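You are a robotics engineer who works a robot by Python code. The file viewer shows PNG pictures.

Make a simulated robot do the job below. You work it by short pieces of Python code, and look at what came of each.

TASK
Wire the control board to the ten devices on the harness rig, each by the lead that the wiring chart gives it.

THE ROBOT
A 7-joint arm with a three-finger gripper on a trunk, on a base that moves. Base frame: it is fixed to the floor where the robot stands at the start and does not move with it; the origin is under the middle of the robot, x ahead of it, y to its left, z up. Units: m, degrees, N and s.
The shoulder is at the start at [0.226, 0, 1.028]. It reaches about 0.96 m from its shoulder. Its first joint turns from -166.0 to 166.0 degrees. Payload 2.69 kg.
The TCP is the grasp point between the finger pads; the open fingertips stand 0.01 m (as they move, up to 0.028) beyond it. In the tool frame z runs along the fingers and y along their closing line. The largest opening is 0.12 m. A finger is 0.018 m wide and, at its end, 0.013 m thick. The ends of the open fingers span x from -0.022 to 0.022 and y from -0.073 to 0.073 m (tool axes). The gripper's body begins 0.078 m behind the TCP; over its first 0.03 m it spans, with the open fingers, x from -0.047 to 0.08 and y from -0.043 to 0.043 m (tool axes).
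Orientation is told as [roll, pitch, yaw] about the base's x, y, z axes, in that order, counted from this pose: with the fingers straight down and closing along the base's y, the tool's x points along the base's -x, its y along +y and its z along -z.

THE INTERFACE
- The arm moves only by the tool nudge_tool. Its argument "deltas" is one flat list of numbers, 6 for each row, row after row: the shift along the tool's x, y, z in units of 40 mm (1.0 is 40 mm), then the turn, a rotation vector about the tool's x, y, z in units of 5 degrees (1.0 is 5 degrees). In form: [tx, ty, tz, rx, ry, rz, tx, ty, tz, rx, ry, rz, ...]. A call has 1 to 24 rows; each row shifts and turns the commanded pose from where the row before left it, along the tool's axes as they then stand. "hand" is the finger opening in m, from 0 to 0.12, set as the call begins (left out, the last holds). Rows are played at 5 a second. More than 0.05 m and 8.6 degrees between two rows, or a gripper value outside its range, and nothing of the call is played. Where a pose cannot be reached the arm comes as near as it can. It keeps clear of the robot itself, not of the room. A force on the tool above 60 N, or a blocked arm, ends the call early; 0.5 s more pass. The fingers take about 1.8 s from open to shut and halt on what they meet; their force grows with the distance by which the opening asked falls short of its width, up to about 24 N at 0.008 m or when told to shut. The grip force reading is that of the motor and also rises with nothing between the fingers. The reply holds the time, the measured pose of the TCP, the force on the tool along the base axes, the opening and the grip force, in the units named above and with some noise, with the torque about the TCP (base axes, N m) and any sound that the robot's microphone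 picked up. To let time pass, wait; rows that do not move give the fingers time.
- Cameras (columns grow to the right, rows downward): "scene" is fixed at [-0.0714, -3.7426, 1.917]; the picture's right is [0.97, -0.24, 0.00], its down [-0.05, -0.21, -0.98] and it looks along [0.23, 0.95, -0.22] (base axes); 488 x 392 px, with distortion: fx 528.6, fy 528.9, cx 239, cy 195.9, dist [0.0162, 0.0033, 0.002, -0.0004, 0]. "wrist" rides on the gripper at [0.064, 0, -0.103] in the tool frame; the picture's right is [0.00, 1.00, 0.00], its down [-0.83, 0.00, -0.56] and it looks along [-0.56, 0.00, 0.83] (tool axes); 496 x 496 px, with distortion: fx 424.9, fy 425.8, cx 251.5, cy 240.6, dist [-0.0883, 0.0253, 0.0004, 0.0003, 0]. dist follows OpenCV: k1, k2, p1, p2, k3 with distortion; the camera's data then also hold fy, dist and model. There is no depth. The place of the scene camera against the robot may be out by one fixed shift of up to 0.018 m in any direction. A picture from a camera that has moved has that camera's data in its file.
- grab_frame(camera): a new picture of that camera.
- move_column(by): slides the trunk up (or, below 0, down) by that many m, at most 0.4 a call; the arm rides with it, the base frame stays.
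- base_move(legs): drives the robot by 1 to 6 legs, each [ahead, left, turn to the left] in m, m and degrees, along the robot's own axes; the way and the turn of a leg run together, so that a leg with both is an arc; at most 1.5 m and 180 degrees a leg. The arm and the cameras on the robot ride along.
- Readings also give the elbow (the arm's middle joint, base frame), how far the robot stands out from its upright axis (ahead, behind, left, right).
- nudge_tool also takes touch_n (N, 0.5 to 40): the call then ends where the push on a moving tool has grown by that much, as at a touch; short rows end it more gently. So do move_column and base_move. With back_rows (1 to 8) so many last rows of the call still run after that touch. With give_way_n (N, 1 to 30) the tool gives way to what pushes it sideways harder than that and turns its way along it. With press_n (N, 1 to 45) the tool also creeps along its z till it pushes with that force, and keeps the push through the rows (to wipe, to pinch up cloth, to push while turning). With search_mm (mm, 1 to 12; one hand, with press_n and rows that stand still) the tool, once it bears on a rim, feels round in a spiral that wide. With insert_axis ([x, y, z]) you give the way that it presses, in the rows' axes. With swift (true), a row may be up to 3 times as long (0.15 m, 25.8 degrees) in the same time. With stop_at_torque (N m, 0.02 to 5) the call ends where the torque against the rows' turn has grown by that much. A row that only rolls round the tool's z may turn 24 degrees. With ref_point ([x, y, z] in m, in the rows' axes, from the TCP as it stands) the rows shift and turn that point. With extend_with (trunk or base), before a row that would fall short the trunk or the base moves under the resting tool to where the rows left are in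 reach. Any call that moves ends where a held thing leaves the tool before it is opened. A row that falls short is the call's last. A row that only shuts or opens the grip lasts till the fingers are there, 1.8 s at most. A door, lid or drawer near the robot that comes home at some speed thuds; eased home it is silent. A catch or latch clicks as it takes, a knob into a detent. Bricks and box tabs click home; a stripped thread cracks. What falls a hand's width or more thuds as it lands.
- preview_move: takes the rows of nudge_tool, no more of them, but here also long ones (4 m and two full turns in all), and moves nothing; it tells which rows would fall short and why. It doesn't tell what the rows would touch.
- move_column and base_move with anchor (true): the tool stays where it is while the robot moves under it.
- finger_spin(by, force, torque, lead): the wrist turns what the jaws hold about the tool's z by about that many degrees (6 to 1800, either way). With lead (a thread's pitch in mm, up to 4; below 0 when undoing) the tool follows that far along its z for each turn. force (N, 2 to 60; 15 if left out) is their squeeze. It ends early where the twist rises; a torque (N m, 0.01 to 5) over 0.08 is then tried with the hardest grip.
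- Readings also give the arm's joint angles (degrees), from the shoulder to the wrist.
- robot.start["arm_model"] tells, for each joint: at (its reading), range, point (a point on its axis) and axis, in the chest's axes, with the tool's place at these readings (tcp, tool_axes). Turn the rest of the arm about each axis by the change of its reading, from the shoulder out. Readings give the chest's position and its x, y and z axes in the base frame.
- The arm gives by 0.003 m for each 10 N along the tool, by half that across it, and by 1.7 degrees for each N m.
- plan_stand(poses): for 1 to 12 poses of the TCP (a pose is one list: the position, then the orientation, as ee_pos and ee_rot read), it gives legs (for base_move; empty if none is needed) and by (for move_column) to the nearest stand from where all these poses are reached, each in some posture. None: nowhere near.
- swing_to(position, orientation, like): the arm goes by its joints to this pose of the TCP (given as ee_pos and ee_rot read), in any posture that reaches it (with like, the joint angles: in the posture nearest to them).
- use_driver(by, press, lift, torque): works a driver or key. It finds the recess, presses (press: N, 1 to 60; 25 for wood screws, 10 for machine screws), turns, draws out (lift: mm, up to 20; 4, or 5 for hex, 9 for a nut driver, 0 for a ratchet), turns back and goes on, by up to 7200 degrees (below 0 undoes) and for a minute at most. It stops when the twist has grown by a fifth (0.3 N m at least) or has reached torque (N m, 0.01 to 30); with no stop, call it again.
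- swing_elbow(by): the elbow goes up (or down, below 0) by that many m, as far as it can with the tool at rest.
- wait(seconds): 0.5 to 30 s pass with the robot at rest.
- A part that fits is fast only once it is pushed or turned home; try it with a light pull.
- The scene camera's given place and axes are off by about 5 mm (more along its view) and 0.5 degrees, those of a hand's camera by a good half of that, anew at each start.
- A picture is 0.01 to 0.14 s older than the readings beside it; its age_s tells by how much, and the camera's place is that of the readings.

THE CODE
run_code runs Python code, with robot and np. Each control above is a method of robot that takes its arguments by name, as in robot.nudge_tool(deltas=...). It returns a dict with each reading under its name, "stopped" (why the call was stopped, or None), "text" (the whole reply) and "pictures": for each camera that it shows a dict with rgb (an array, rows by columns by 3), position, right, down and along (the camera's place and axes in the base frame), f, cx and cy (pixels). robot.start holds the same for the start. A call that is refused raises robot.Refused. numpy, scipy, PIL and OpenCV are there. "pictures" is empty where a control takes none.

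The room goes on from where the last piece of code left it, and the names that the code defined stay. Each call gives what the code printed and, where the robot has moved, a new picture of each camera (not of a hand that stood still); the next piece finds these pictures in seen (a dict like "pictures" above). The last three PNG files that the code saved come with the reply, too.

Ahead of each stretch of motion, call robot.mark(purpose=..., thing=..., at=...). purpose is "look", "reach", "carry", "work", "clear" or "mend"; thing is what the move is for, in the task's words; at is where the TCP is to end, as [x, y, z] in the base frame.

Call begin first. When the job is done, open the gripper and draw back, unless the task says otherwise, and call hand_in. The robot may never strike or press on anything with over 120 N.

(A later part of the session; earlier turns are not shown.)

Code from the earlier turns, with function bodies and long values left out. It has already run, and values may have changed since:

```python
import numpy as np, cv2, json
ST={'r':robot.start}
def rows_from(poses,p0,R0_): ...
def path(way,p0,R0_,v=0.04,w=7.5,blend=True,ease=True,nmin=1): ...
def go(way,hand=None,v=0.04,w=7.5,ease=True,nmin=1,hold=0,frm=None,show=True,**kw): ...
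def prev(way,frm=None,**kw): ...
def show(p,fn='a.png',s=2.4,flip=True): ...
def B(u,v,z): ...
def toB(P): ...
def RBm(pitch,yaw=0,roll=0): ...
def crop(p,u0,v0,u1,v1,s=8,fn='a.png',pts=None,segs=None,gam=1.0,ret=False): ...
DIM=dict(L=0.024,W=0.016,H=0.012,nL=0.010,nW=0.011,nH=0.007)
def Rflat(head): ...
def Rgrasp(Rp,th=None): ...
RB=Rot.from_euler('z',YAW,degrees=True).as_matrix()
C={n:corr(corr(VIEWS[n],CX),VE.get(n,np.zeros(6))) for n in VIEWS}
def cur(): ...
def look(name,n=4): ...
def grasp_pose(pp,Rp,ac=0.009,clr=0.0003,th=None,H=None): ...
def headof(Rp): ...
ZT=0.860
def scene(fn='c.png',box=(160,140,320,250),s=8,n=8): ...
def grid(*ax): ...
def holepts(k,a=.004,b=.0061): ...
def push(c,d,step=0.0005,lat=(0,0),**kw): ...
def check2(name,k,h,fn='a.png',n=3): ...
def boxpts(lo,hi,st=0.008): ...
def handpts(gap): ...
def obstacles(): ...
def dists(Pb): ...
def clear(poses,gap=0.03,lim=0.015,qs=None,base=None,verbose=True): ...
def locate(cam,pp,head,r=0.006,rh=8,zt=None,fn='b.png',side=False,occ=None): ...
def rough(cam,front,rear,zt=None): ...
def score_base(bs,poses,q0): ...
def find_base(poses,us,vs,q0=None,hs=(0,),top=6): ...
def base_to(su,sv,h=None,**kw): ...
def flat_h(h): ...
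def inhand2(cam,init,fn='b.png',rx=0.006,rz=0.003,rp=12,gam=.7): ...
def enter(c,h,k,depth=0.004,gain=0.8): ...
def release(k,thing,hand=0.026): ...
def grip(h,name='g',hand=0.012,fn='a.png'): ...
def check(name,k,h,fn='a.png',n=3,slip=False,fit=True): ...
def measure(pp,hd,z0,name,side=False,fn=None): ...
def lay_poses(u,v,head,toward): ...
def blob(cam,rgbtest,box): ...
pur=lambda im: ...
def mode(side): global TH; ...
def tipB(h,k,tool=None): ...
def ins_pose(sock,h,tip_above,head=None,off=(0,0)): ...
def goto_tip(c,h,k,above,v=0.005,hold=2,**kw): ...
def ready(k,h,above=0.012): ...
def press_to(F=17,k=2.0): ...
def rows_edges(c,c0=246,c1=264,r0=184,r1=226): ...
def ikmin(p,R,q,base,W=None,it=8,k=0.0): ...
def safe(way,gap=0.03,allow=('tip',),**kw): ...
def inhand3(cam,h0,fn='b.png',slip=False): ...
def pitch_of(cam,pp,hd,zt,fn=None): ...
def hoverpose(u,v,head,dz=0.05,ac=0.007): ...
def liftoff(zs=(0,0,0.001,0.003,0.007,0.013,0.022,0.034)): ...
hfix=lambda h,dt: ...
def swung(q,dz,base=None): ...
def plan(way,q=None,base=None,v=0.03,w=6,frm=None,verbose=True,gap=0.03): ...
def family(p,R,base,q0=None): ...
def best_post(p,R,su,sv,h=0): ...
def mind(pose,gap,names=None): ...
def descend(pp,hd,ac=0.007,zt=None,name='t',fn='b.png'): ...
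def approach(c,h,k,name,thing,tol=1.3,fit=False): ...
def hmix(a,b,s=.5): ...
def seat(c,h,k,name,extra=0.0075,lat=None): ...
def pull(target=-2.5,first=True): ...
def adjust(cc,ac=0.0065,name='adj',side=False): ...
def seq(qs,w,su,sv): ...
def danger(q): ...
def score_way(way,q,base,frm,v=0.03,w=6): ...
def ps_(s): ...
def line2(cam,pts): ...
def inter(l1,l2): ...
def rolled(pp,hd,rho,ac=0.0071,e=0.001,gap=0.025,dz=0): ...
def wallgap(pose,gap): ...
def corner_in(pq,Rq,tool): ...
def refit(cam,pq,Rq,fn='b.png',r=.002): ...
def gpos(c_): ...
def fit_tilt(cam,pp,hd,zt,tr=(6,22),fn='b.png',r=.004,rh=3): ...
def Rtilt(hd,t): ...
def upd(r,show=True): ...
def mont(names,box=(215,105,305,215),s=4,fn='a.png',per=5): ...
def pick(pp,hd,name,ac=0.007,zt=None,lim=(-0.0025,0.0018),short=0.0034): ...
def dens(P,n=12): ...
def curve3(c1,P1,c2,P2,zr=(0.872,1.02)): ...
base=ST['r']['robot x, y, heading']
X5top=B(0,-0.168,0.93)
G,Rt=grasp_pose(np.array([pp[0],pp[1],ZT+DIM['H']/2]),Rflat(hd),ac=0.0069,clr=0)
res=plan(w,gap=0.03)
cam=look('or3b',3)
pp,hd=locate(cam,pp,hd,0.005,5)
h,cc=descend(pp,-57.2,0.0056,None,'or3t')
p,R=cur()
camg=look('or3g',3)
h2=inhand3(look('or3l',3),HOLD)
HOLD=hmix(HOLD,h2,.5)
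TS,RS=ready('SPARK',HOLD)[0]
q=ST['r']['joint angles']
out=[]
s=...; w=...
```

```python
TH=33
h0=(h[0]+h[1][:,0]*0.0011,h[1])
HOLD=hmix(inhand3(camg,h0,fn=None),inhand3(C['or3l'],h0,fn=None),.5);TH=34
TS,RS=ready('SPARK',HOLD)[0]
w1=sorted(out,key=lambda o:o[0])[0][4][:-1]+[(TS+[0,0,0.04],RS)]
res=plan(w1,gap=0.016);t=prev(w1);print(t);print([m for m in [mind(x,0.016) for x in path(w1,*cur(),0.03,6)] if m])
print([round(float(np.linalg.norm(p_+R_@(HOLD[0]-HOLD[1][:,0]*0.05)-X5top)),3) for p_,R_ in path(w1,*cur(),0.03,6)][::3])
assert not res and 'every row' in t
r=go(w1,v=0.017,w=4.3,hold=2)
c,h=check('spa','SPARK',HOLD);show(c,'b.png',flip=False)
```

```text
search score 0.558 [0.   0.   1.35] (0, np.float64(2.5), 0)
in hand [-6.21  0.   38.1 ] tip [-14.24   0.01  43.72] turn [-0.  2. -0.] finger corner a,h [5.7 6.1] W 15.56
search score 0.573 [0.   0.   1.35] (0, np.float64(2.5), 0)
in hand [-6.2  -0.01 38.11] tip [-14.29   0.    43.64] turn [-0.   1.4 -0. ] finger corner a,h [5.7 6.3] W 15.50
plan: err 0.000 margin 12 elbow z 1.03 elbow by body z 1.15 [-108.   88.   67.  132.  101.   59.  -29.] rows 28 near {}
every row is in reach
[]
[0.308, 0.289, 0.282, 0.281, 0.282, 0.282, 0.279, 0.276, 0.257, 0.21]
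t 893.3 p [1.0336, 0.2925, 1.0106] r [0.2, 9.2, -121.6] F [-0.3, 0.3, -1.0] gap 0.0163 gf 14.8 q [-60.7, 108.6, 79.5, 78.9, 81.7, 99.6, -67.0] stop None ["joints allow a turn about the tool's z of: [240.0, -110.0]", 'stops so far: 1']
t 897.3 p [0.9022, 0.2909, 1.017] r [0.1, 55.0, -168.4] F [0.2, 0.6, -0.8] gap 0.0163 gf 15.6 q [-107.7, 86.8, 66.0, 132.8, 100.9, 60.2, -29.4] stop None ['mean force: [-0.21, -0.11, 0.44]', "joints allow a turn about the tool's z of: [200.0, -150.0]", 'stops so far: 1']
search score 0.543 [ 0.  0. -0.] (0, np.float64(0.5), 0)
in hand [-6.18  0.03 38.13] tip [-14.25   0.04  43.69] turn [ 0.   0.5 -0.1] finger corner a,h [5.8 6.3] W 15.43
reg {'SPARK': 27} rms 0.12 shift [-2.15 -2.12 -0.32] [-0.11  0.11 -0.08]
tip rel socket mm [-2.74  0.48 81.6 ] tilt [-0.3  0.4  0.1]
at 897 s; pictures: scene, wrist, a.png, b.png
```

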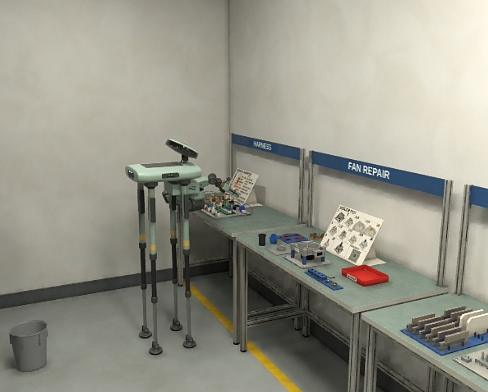

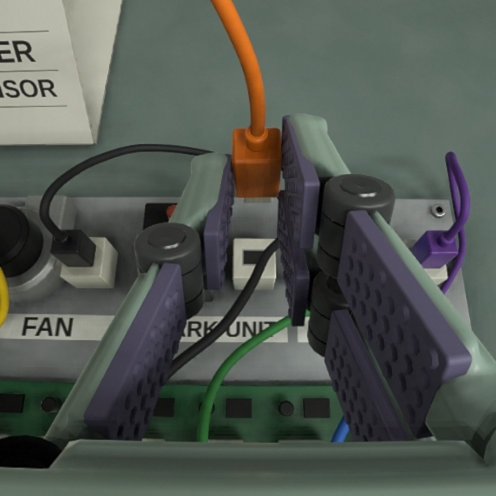

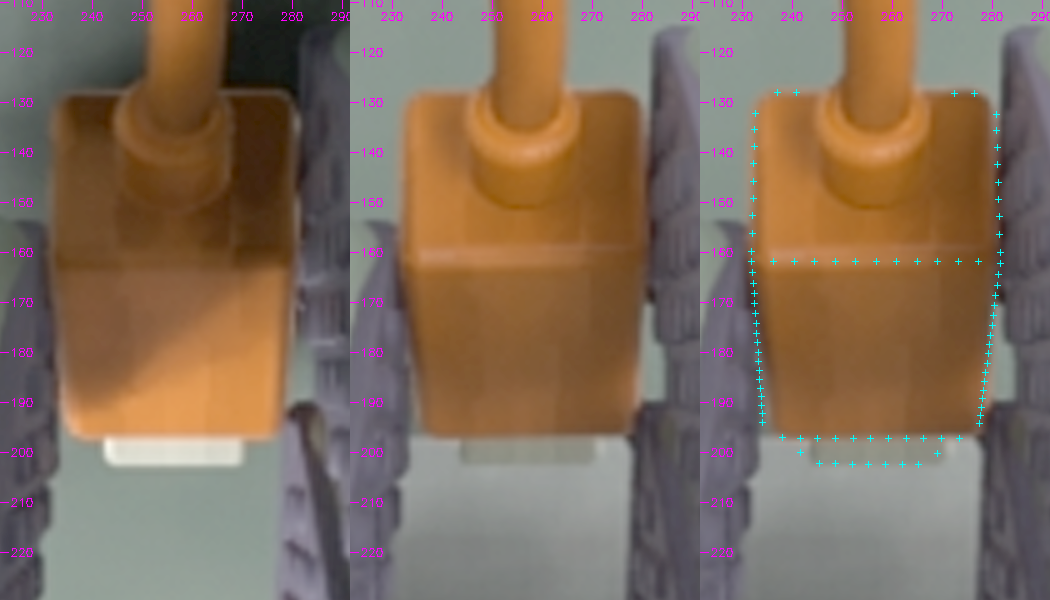

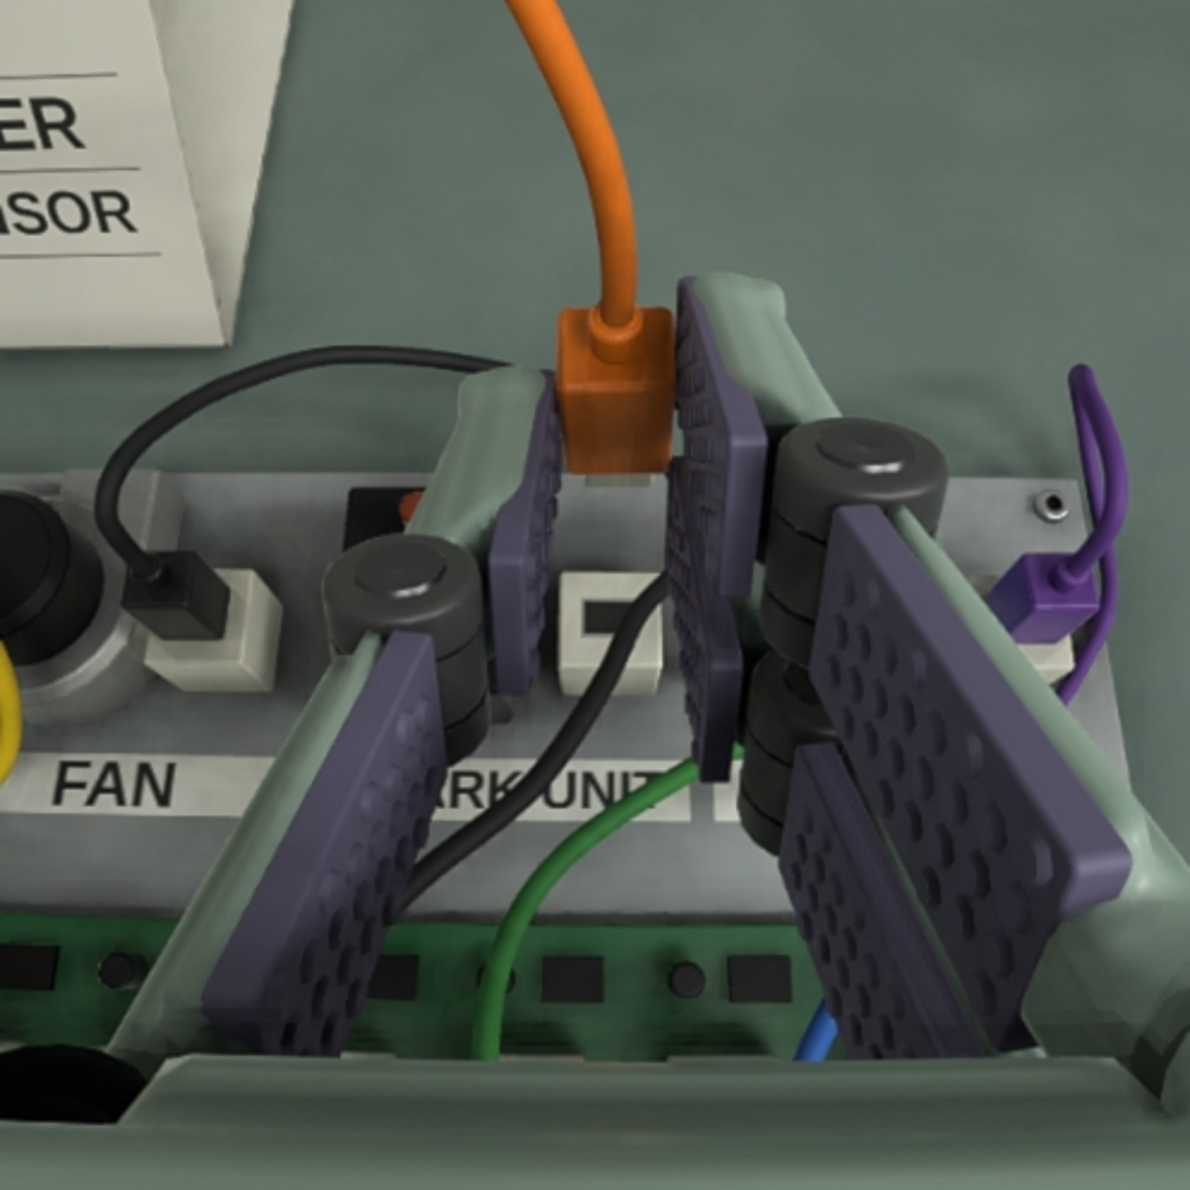

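```python
P1=np.array([(665,580),(652,593),(640,610),(615,660),(580,720),(540,780),(480,835),(410,895)])/2.4
P2=np.array([(880,85),(950,115),(990,140),(1000,170),(985,200),(970,245),(935,285),(890,315),(850,360)])/2.4
print(curve3(c,P1,C['x6_done'],P2).round(4))
P3=np.array([(1000,205),(1060,245),(1098,285),(1097,320),(1085,355),(1035,393),(990,430)])/2.4
print(curve3(c,P1,C['x5_done'],P3).round(4))
P4=np.array([(1190,240),(1150,280),(1120,340),(1090,400),(1050,470),(1005,535)])/2.4
print(curve3(c,P1,C['x5a'],P4).round(4))
Pl=np.array([(105,510),(130,440),(200,395),(300,358),(400,354),(510,370)])/2.4
print(curve3(c,Pl,C['x6_done'],np.array([(597,190),(600,100),(640,60),(720,50),(800,58),(880,85),(950,115),(990,140),(1000,170)])/2.4).round(4))
print([o for o in obstacles() if 'SPARK' in o[0] or 'DIV' in o[0]])
crop(c,180,200,330,400,6,'a.png',gam=.7)
```

```text
[[ 0.1051 -0.3222  0.9304  0.1503]
 [ 0.0997 -0.3191  0.9373  0.1553]
 [ 0.095  -0.3166  0.9403  0.2389]
 [ 0.084  -0.3116  0.9438  0.1561]
 [ 0.0743 -0.3052  0.9363  3.6336]
 [ 0.0593 -0.2989  0.9566  7.7351]
 [ 0.048  -0.2913  0.975   6.7878]
 [ 0.0384 -0.2845  0.9913  5.0519]]
[[ 0.115  -0.3241  0.9047  0.3568]
 [ 0.1093 -0.3207  0.9111  0.4699]
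 [ 0.1032 -0.3176  0.917   0.3668]
 [ 0.0889 -0.312   0.9269  0.3985]
 [ 0.0747 -0.3051  0.9344  0.401 ]
 [ 0.0705 -0.2955  0.8923  0.262 ]
 [ 0.0545 -0.2855  0.9215  2.3148]
 [ 0.0413 -0.2766  0.9458  3.6052]]
[[ 0.1136 -0.3239  0.9081 14.4357]
 [ 0.1088 -0.3206  0.9126 13.6631]
 [ 0.1032 -0.3176  0.917  11.607 ]
 [ 0.0889 -0.312   0.9269  3.4868]
 [ 0.0794 -0.3048  0.9146  0.2224]
 [ 0.0666 -0.2967  0.9146  0.2365]
 [ 0.0537 -0.2862  0.9279  0.2702]
 [ 0.0416 -0.2758  0.9413  0.4792]]
[[ 0.0842 -0.2445  1.0086  0.3016]
 [ 0.1291 -0.2127  0.9453  0.111 ]
 [ 0.1309 -0.2322  0.9596  0.1414]
 [ 0.1521 -0.2438  0.9398  0.0813]
 [ 0.1567 -0.2642  0.9344  0.2976]
 [ 0.1574 -0.2881  0.9269  0.288 ]]
[('socket SPARK', [np.float64(0.09595550158896614), np.float64(-0.3230104102506516), 0.87], [np.float64(0.11995550158896613), np.float64(-0.29901041025065156), np.float64(0.8986642402578255)]), ('socket DIV', [np.float64(0.0959555015889662), np.float64(-0.4210104102506516), 0.87], [np.float64(0.11995550158896619), np.float64(-0.3970104102506516), np.float64(0.8986642402578255)]), ('plug DIV', [np.float64(0.10095550158896618), np.float64(-0.4170104102506516), np.float64(0.8986642402578255)], [np.float64(0.1149555015889662), np.float64(-0.4010104102506516), np.float64(0.9286642402578256)]), ('dev SPARK', [0.08800000000000001, np.float64(-0.2880104102506516), 0.87], [0.14200000000000002, np.float64(-0.2440104102506516), 0.91]), ('dev DIV', [0.085, np.float64(-0.38201041025065163), 0.87], [0.139, np.float64(-0.3460104102506516), 0.925])]
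at 897 s; pictures: a.png
```

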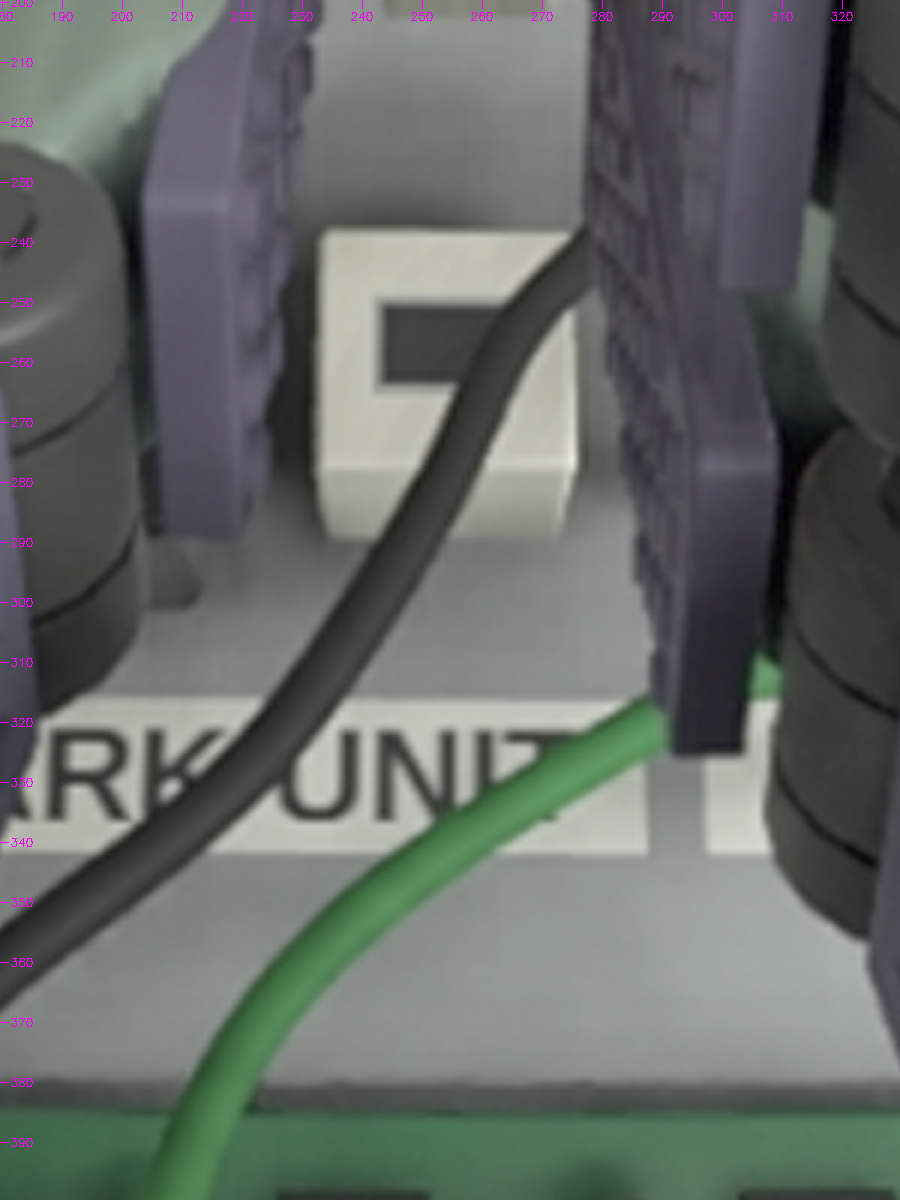

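```python
h=hmix(HOLD,h,.5)
def off(du,dv,ab):
    T,Rt=ins_pose('SPARK',h,ab);return (T+RB@[du,dv,0],Rt)
w=[off(0.013,0.016,0.055),off(0.013,0.016,0.021)]
w2=[off(0.010,-0.003,0.017),off(0,0,0.011)]
for x in w+w2: print(mind(x,0.016))
ps_(score_way(w+w2+[off(0,0,-0.01)],ST['r']['joint angles'],base,cur()));print(prev(w+w2))
r=go(w,frm=c['tool'],v=0.010,w=3,hold=2)
c,_=check('spb','SPARK',h,fit=False);show(c,'b.png',flip=False)
```

```text
{}
{'socket SPARK': ('tip', 23.5), 'dev SPARK': ('tip', 19.3)}
{'socket SPARK': ('tip', 19.5), 'dev SPARK': ('tip', 19.6), 'dev DIV': ('tip', 11.0)}
{'socket SPARK': ('tip', 14.5), 'dev SPARK': ('tip', 13.1), 'dev DIV': ('tip', 14.0)}
  danger -26.1 margin 11.0 err 0.000 rows 6 [-111.   78.   79.  136.  115.   55.  -29.] worst [-107.   86.]
every row is in reach
t 899.4 p [0.9163, 0.309, 0.9578] r [-0.4, 55.5, -169.2] F [-0.5, 0.0, -1.0] gap 0.0163 gf 15.2 q [-107.8, 81.2, 74.6, 131.8, 109.5, 56.4, -26.7] stop None ['mean force: [0.19, -0.61, -0.35]', "joints allow a turn about the tool's z of: [160.0, -170.0]", 'stops so far: 1']
reg {'SPARK': 1} rms 0.00 shift [ 0.   -1.08  0.07] [ 0.    0.04 -0.  ]
tip rel socket mm [15.73 15.55 22.81] tilt [ 0.2 -0.1 -0.2]
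at 899 s; pictures: scene, wrist, a.png, b.png
```

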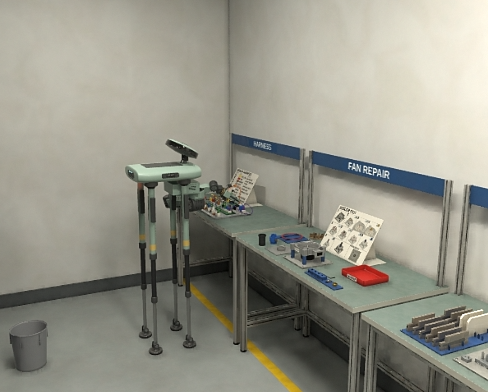

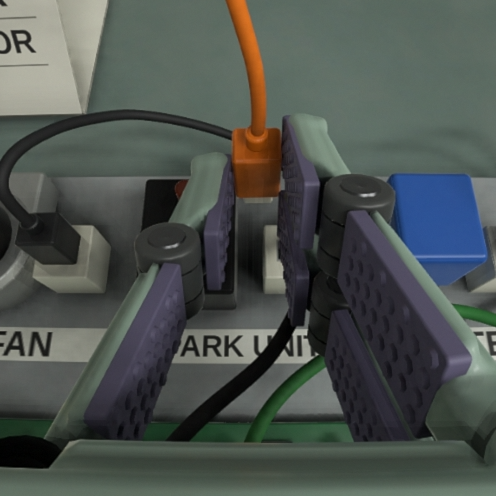

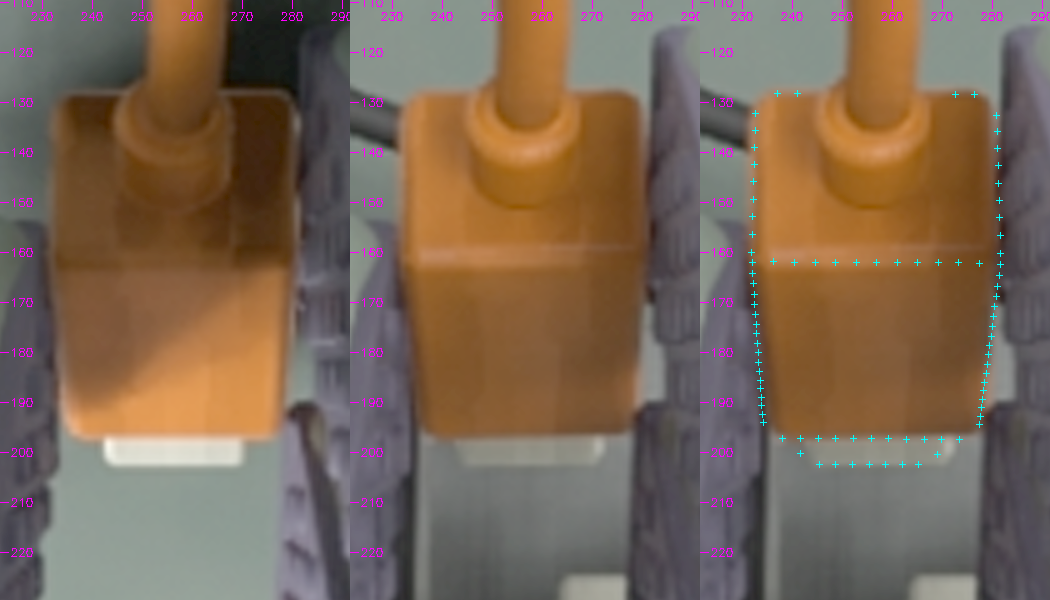

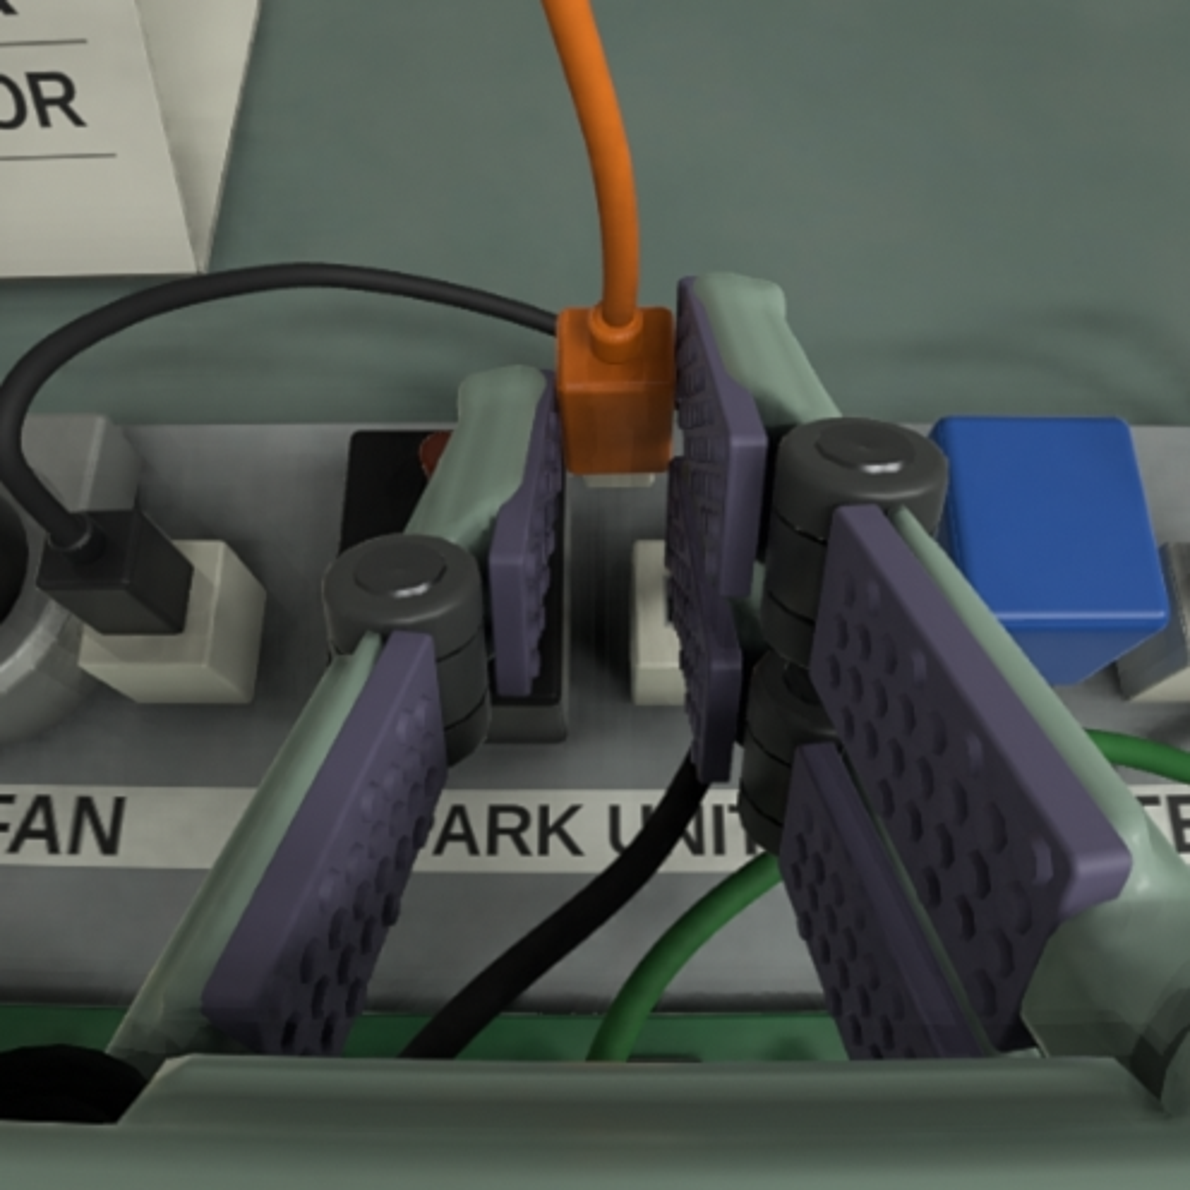

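```python
w2=[off(0.013,0.010,0.014),off(0.011,-0.003,0.012),off(0.001,-0.001,0.011)]
for x in w2: print(mind(x,0.016))
r=go(w2,frm=c['tool'],v=0.006,w=3,hold=2)
c,_=check('spc','SPARK',h,fit=False);show(c,'b.png',flip=False)
```

```text
{'socket SPARK': ('tip', 16.5), 'dev SPARK': ('tip', 15.9), 'dev DIV': ('tip', 24.0)}
{'socket SPARK': ('tip', 14.5), 'dev SPARK': ('tip', 14.8), 'dev DIV': ('tip', 11.0)}
{'socket SPARK': ('tip', 14.2), 'dev SPARK': ('tip', 13.3), 'dev DIV': ('tip', 13.0)}
t 901.3 p [0.9045, 0.2907, 0.9445] r [-0.4, 55.5, -169.2] F [-0.7, -0.4, 0.3] gap 0.0163 gf 15.3 q [-109.9, 79.7, 76.0, 136.1, 112.0, 56.9, -28.8] stop None ['mean force: [0.06, -0.09, 0.19]', "joints allow a turn about the tool's z of: [140.0, -170.0]", 'stops so far: 1']
reg {'SPARK': 23} rms 0.14 shift [-1.52 -0.06 -4.65] [-0.13  0.    0.05]
tip rel socket mm [ 0.73 -0.04  6.69] tilt [ 0.3  0.  -0.3]
at 901 s; pictures: scene, wrist, a.png, b.png
```

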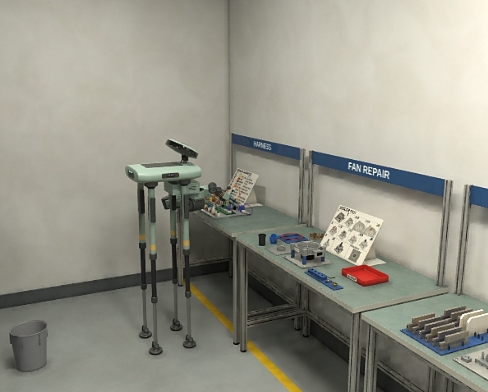

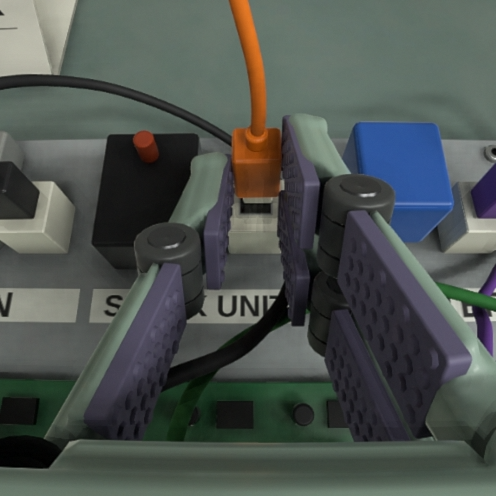

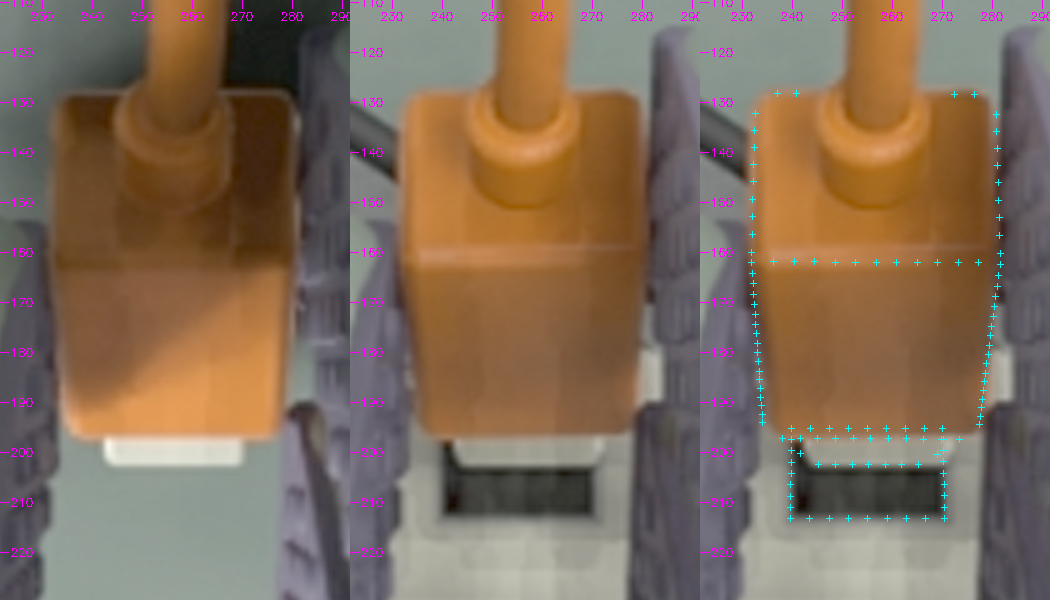

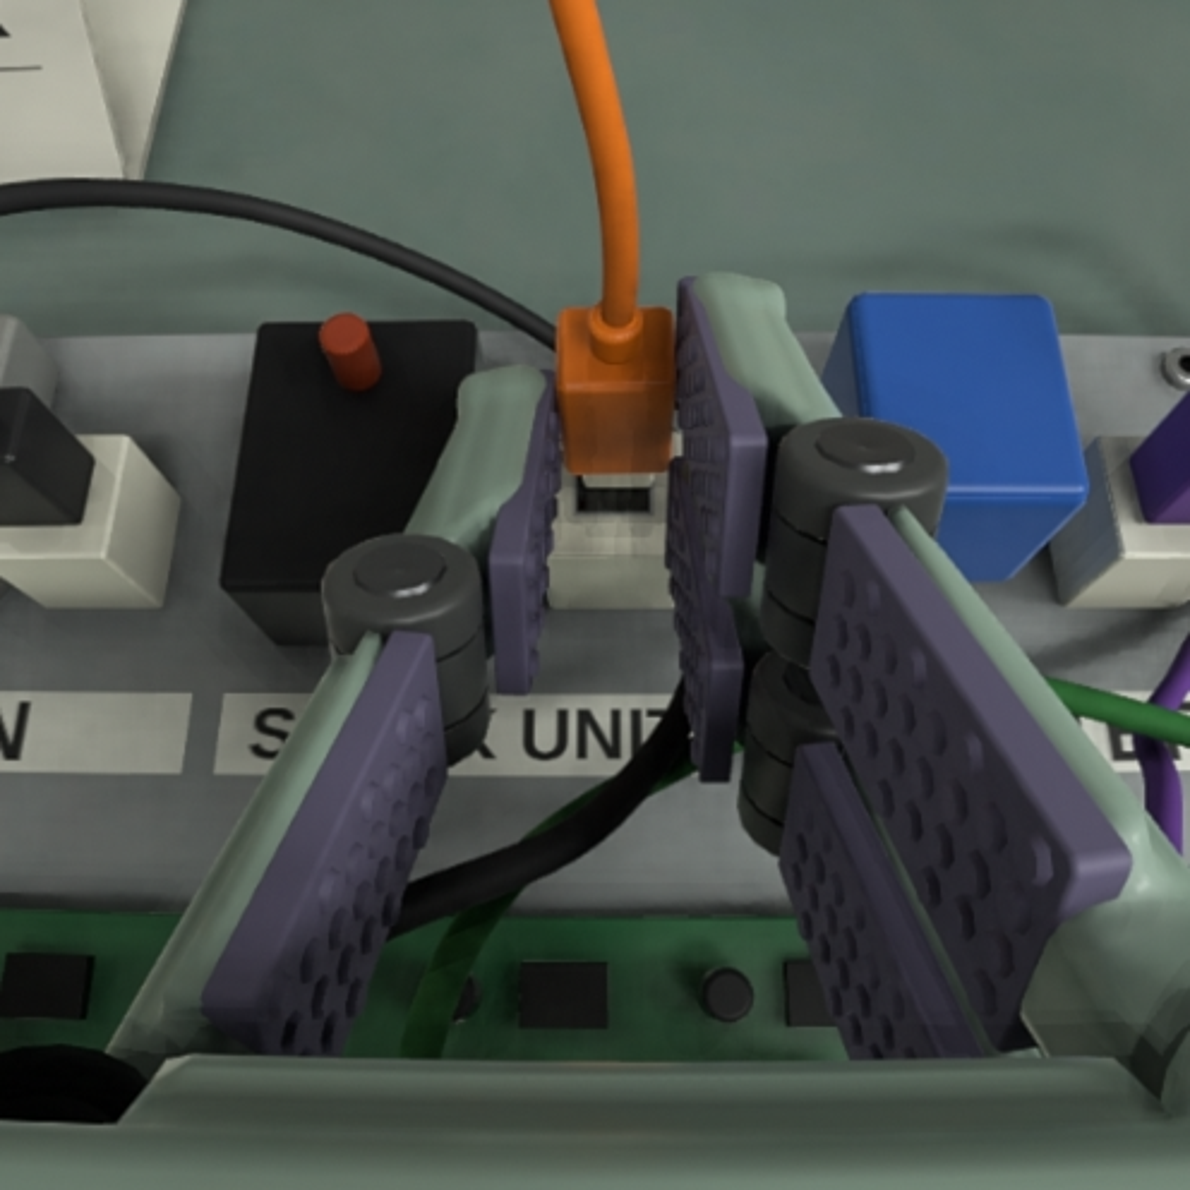

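```python
h=(h[0]+np.array([0,0.0005,0]),h[1])   # the nose shows 1.5 px right of the fitted model
goto_tip(c,h,'SPARK',0.002)
c,_=check('spd','SPARK',h,fit=False)
crop(c,225,180,290,230,14,'b.png',gam=.7)
```

```text
t 902.2 p [0.9027, 0.2899, 0.9407] r [0.3, 55.3, -168.0] F [1.2, -0.4, -0.1] gap 0.0163 gf 14.9 q [-110.0, 79.3, 76.6, 136.2, 112.7, 57.0, -29.5] stop None ['mean force: [0.51, -0.47, 0.04]', "joints allow a turn about the tool's z of: [130.0, -170.0]", 'stops so far: 1']
reg {'SPARK': 16} rms 0.09 shift [-0.24 -0.15 -1.66] [-0.04  0.    0.04]
tip rel socket mm [-0.78 -0.38  3.58] tilt [-0.3  0.1  0.2]
at 902 s; pictures: scene, wrist, a.png, b.png
```

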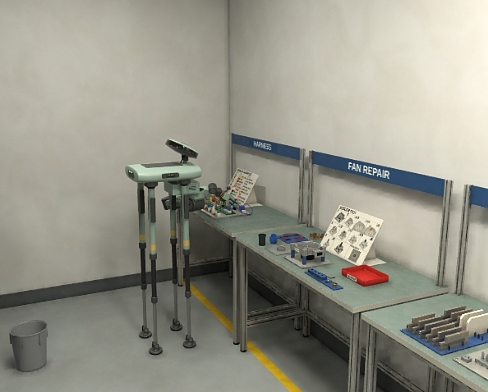

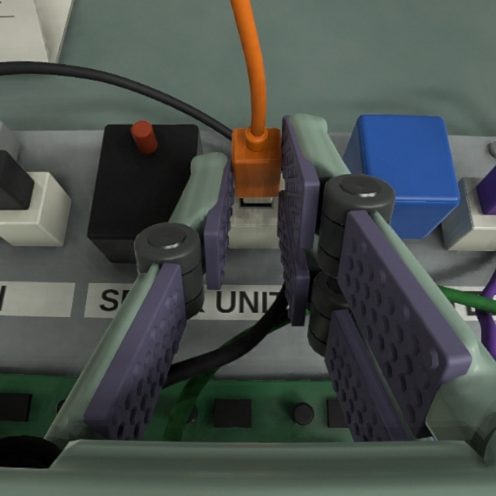

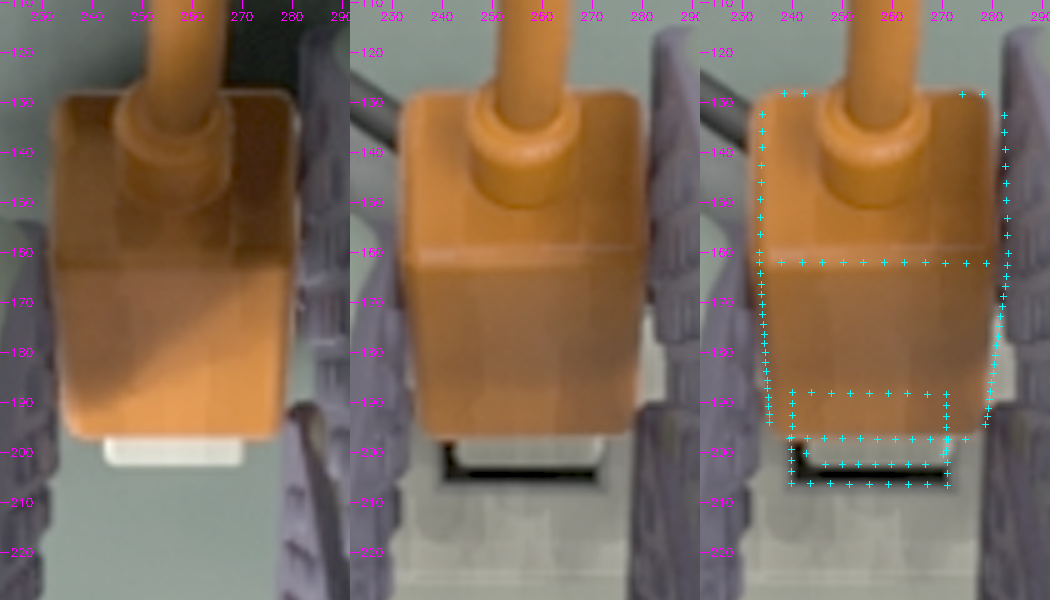

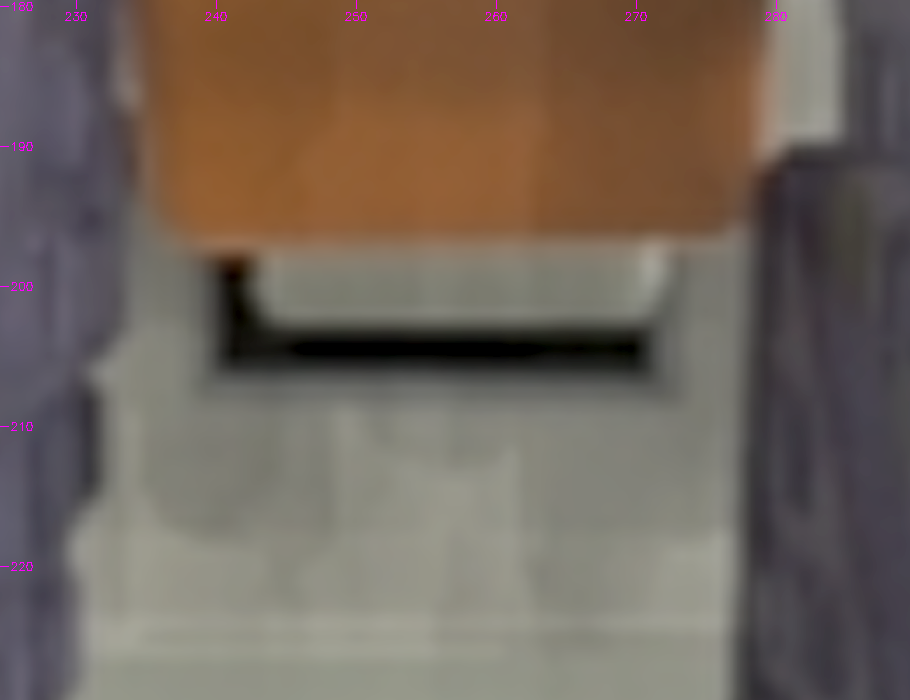

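```python
h=(h[0]+np.array([0,0.0003,0]),h[1])
print(tipB(h,'SPARK',c['tool']))
robot.mark(purpose='work',thing='orange plug into SPARK UNIT',at=list(ins_pose('SPARK',h,-DIM['nL'])[0]))
enter(c,h,'SPARK',gain=0.7)
c,_=check('spe','SPARK',h,fit=False)
crop(c,225,180,290,230,14,'b.png',gam=.7)
```

```text
(array([-0.7785, -0.6763,  3.5816]), array([-0.2516,  0.1457,  0.2178]))
t 904.9 p [0.9023, 0.2924, 0.9359] r [0.3, 55.4, -168.0] F [-0.1, 0.3, 0.3] gap 0.0163 gf 14.9 q [-110.4, 78.9, 77.9, 136.3, 113.8, 56.2, -29.4] stop stopped in row 10: the force on the tool changed by as much as was asked; the commanded pose now lies on the row's line, as far along as the tool got ["joints allow a turn about the tool's z of: [130.0, -170.0]", 'stops so far: 1', "stopped in row 10: the force on the tool changed by as much as was asked; the commanded pose now lies on the row's line, as far along as the tool got"]
reg {'SPARK': 4} rms 0.11 shift [-0.   -0.45 -1.  ] [-0.02  0.02  0.  ]
tip rel socket mm [ 1.72  0.02 -0.93] tilt [-0.3 -0.1  0.1]
at 905 s; pictures: scene, wrist, a.png, b.png
```

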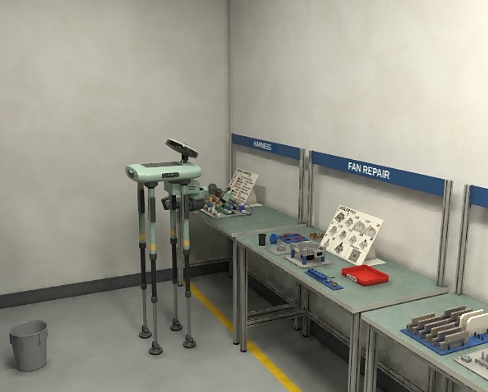

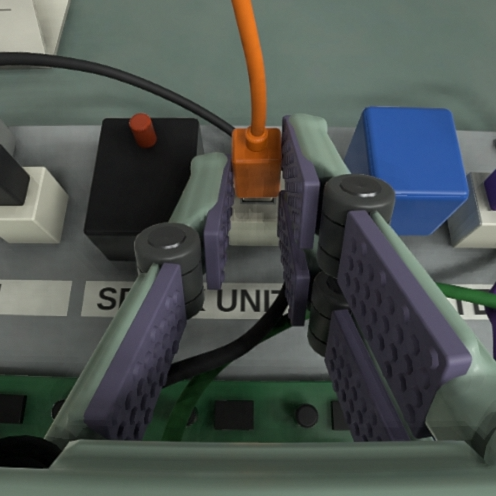

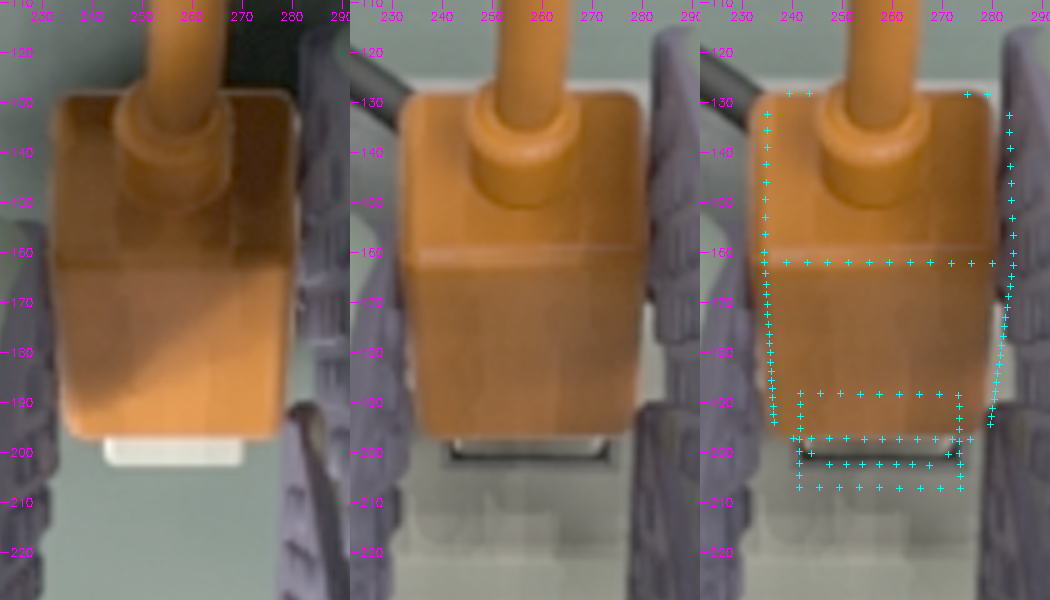

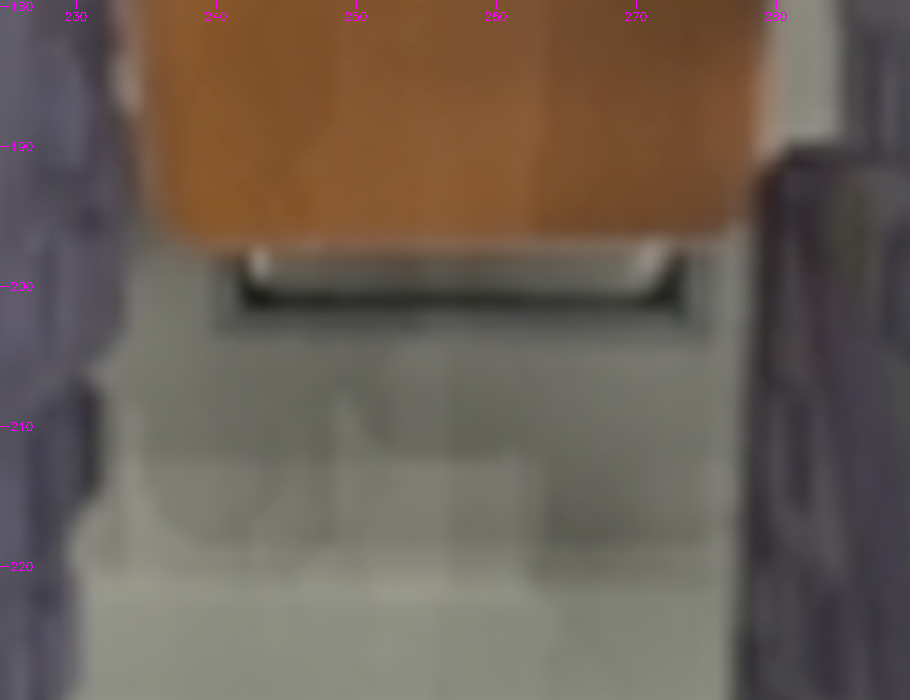

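```python
c,ok=seat(c,h,'SPARK','sps',lat=np.array([0.0001,0.0]))
```

```text
t 908.3 p [0.9017, 0.2904, 0.9275] r [0.0, 56.2, -168.1] F [-0.7, -1.4, 14.5] gap 0.016 gf 14.5 q [-111.0, 77.5, 79.5, 136.9, 116.2, 55.5, -29.5] stop None ["joints allow a turn about the tool's z of: [120.0, -170.0]", 'heard: snap', 'stops so far: 1']
sank 7.7 mm
 up 7.0 mm -> 3.2 N []
 up 3.2 mm -> -5.7 N []
pull: rose 0.8 mm holds True
snapped True holds True
at 910 s; pictures: scene, wrist, a.png
```

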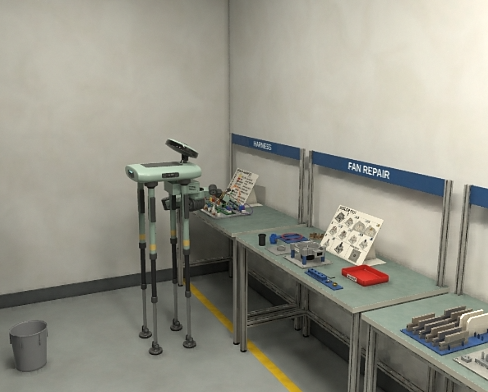

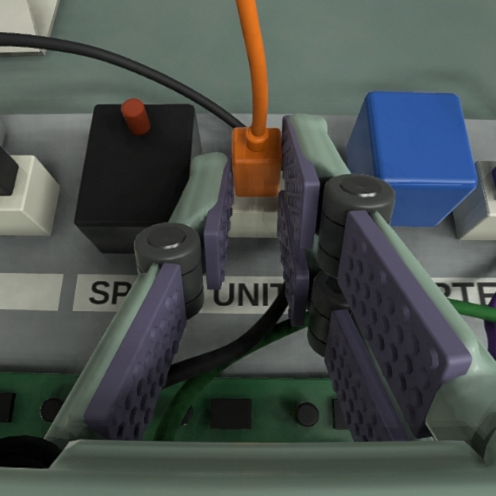

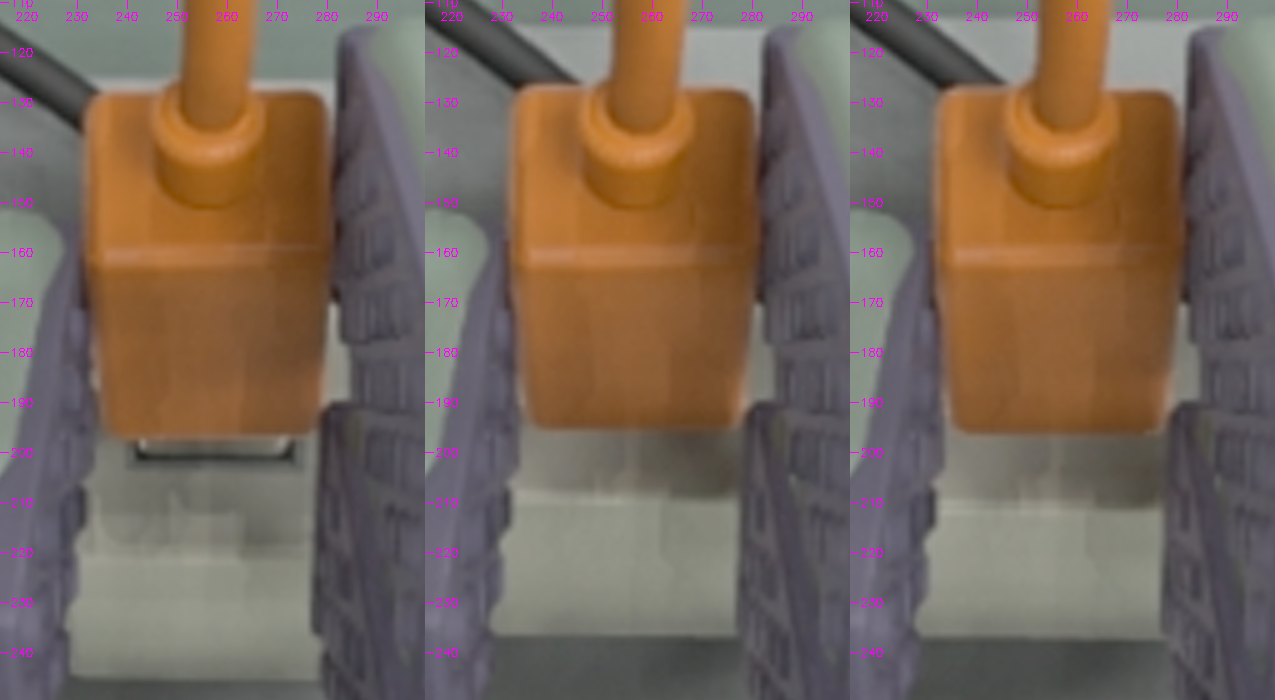

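```python
sc=scene(box=(195,160,275,220),s=15,n=12)
p,R=cur();back=(p-R[:,2]*0.03+[0,0,0.04],R)
q=ST['r']['joint angles']
for end in [(B(0.0,-0.27,1.13),RBm(50,180)),(B(0.03,-0.25,1.15),RBm(42,180)),(B(0.06,-0.24,1.17),RBm(38,180)),(B(0.05,-0.22,1.2),RBm(40,180))]:
    w=[back,(B(0.045,-0.305,1.06),RBm(54,180)),end];ps_(score_way(w,q,base,cur()));plan(w,gap=0.02);print(prev(w))
```

```text
danger -17.4 margin 10.6 err 0.000 rows 9 [-114.   95.   49.  122.   75.   73.  -16.] worst [-114.   95.]
plan: err 0.000 margin 11 elbow z 0.97 elbow by body z 1.08 [-114.   95.   48.  122.   75.   73.  -16.] rows 9 near {('dev SPARK', 'tip'): (5.9, 0)}
every row is in reach
  danger -9.7 margin 10.7 err 0.000 rows 10 [-107.  102.   51.  109.   72.   80.  -13.] worst [-107.  102.]
plan: err 0.000 margin 11 elbow z 0.97 elbow by body z 1.13 [-107.  102.   51.  109.   72.   80.  -13.] rows 10 near {('dev SPARK', 'tip'): (4.8, 0)}
every row is in reach
  danger -4.8 margin 10.6 err 0.000 rows 10 [-100.  108.   53.   99.   71.   84.  -10.] worst [-100.  108.]
plan: err 0.000 margin 11 elbow z 0.97 elbow by body z 1.16 [-100.  108.   53.   99.   71.   84.  -10.] rows 10 near {('dev SPARK', 'tip'): (7.0, 0)}
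every row is in reach
  danger -4.1 margin 10.7 err 0.000 rows 12 [-101.  108.   51.   95.   69.   85.   -7.] worst [-101.  108.]
plan: err 0.000 margin 11 elbow z 0.97 elbow by body z 1.16 [-101.  108.   51.   95.   69.   85.   -7.] rows 12 near {('dev SPARK', 'tip'): (5.9, 0), ('body', 'elbow'): (0, np.float64(1.16))}
every row is in reach
at 910 s; pictures: scene, wrist, c.png
```

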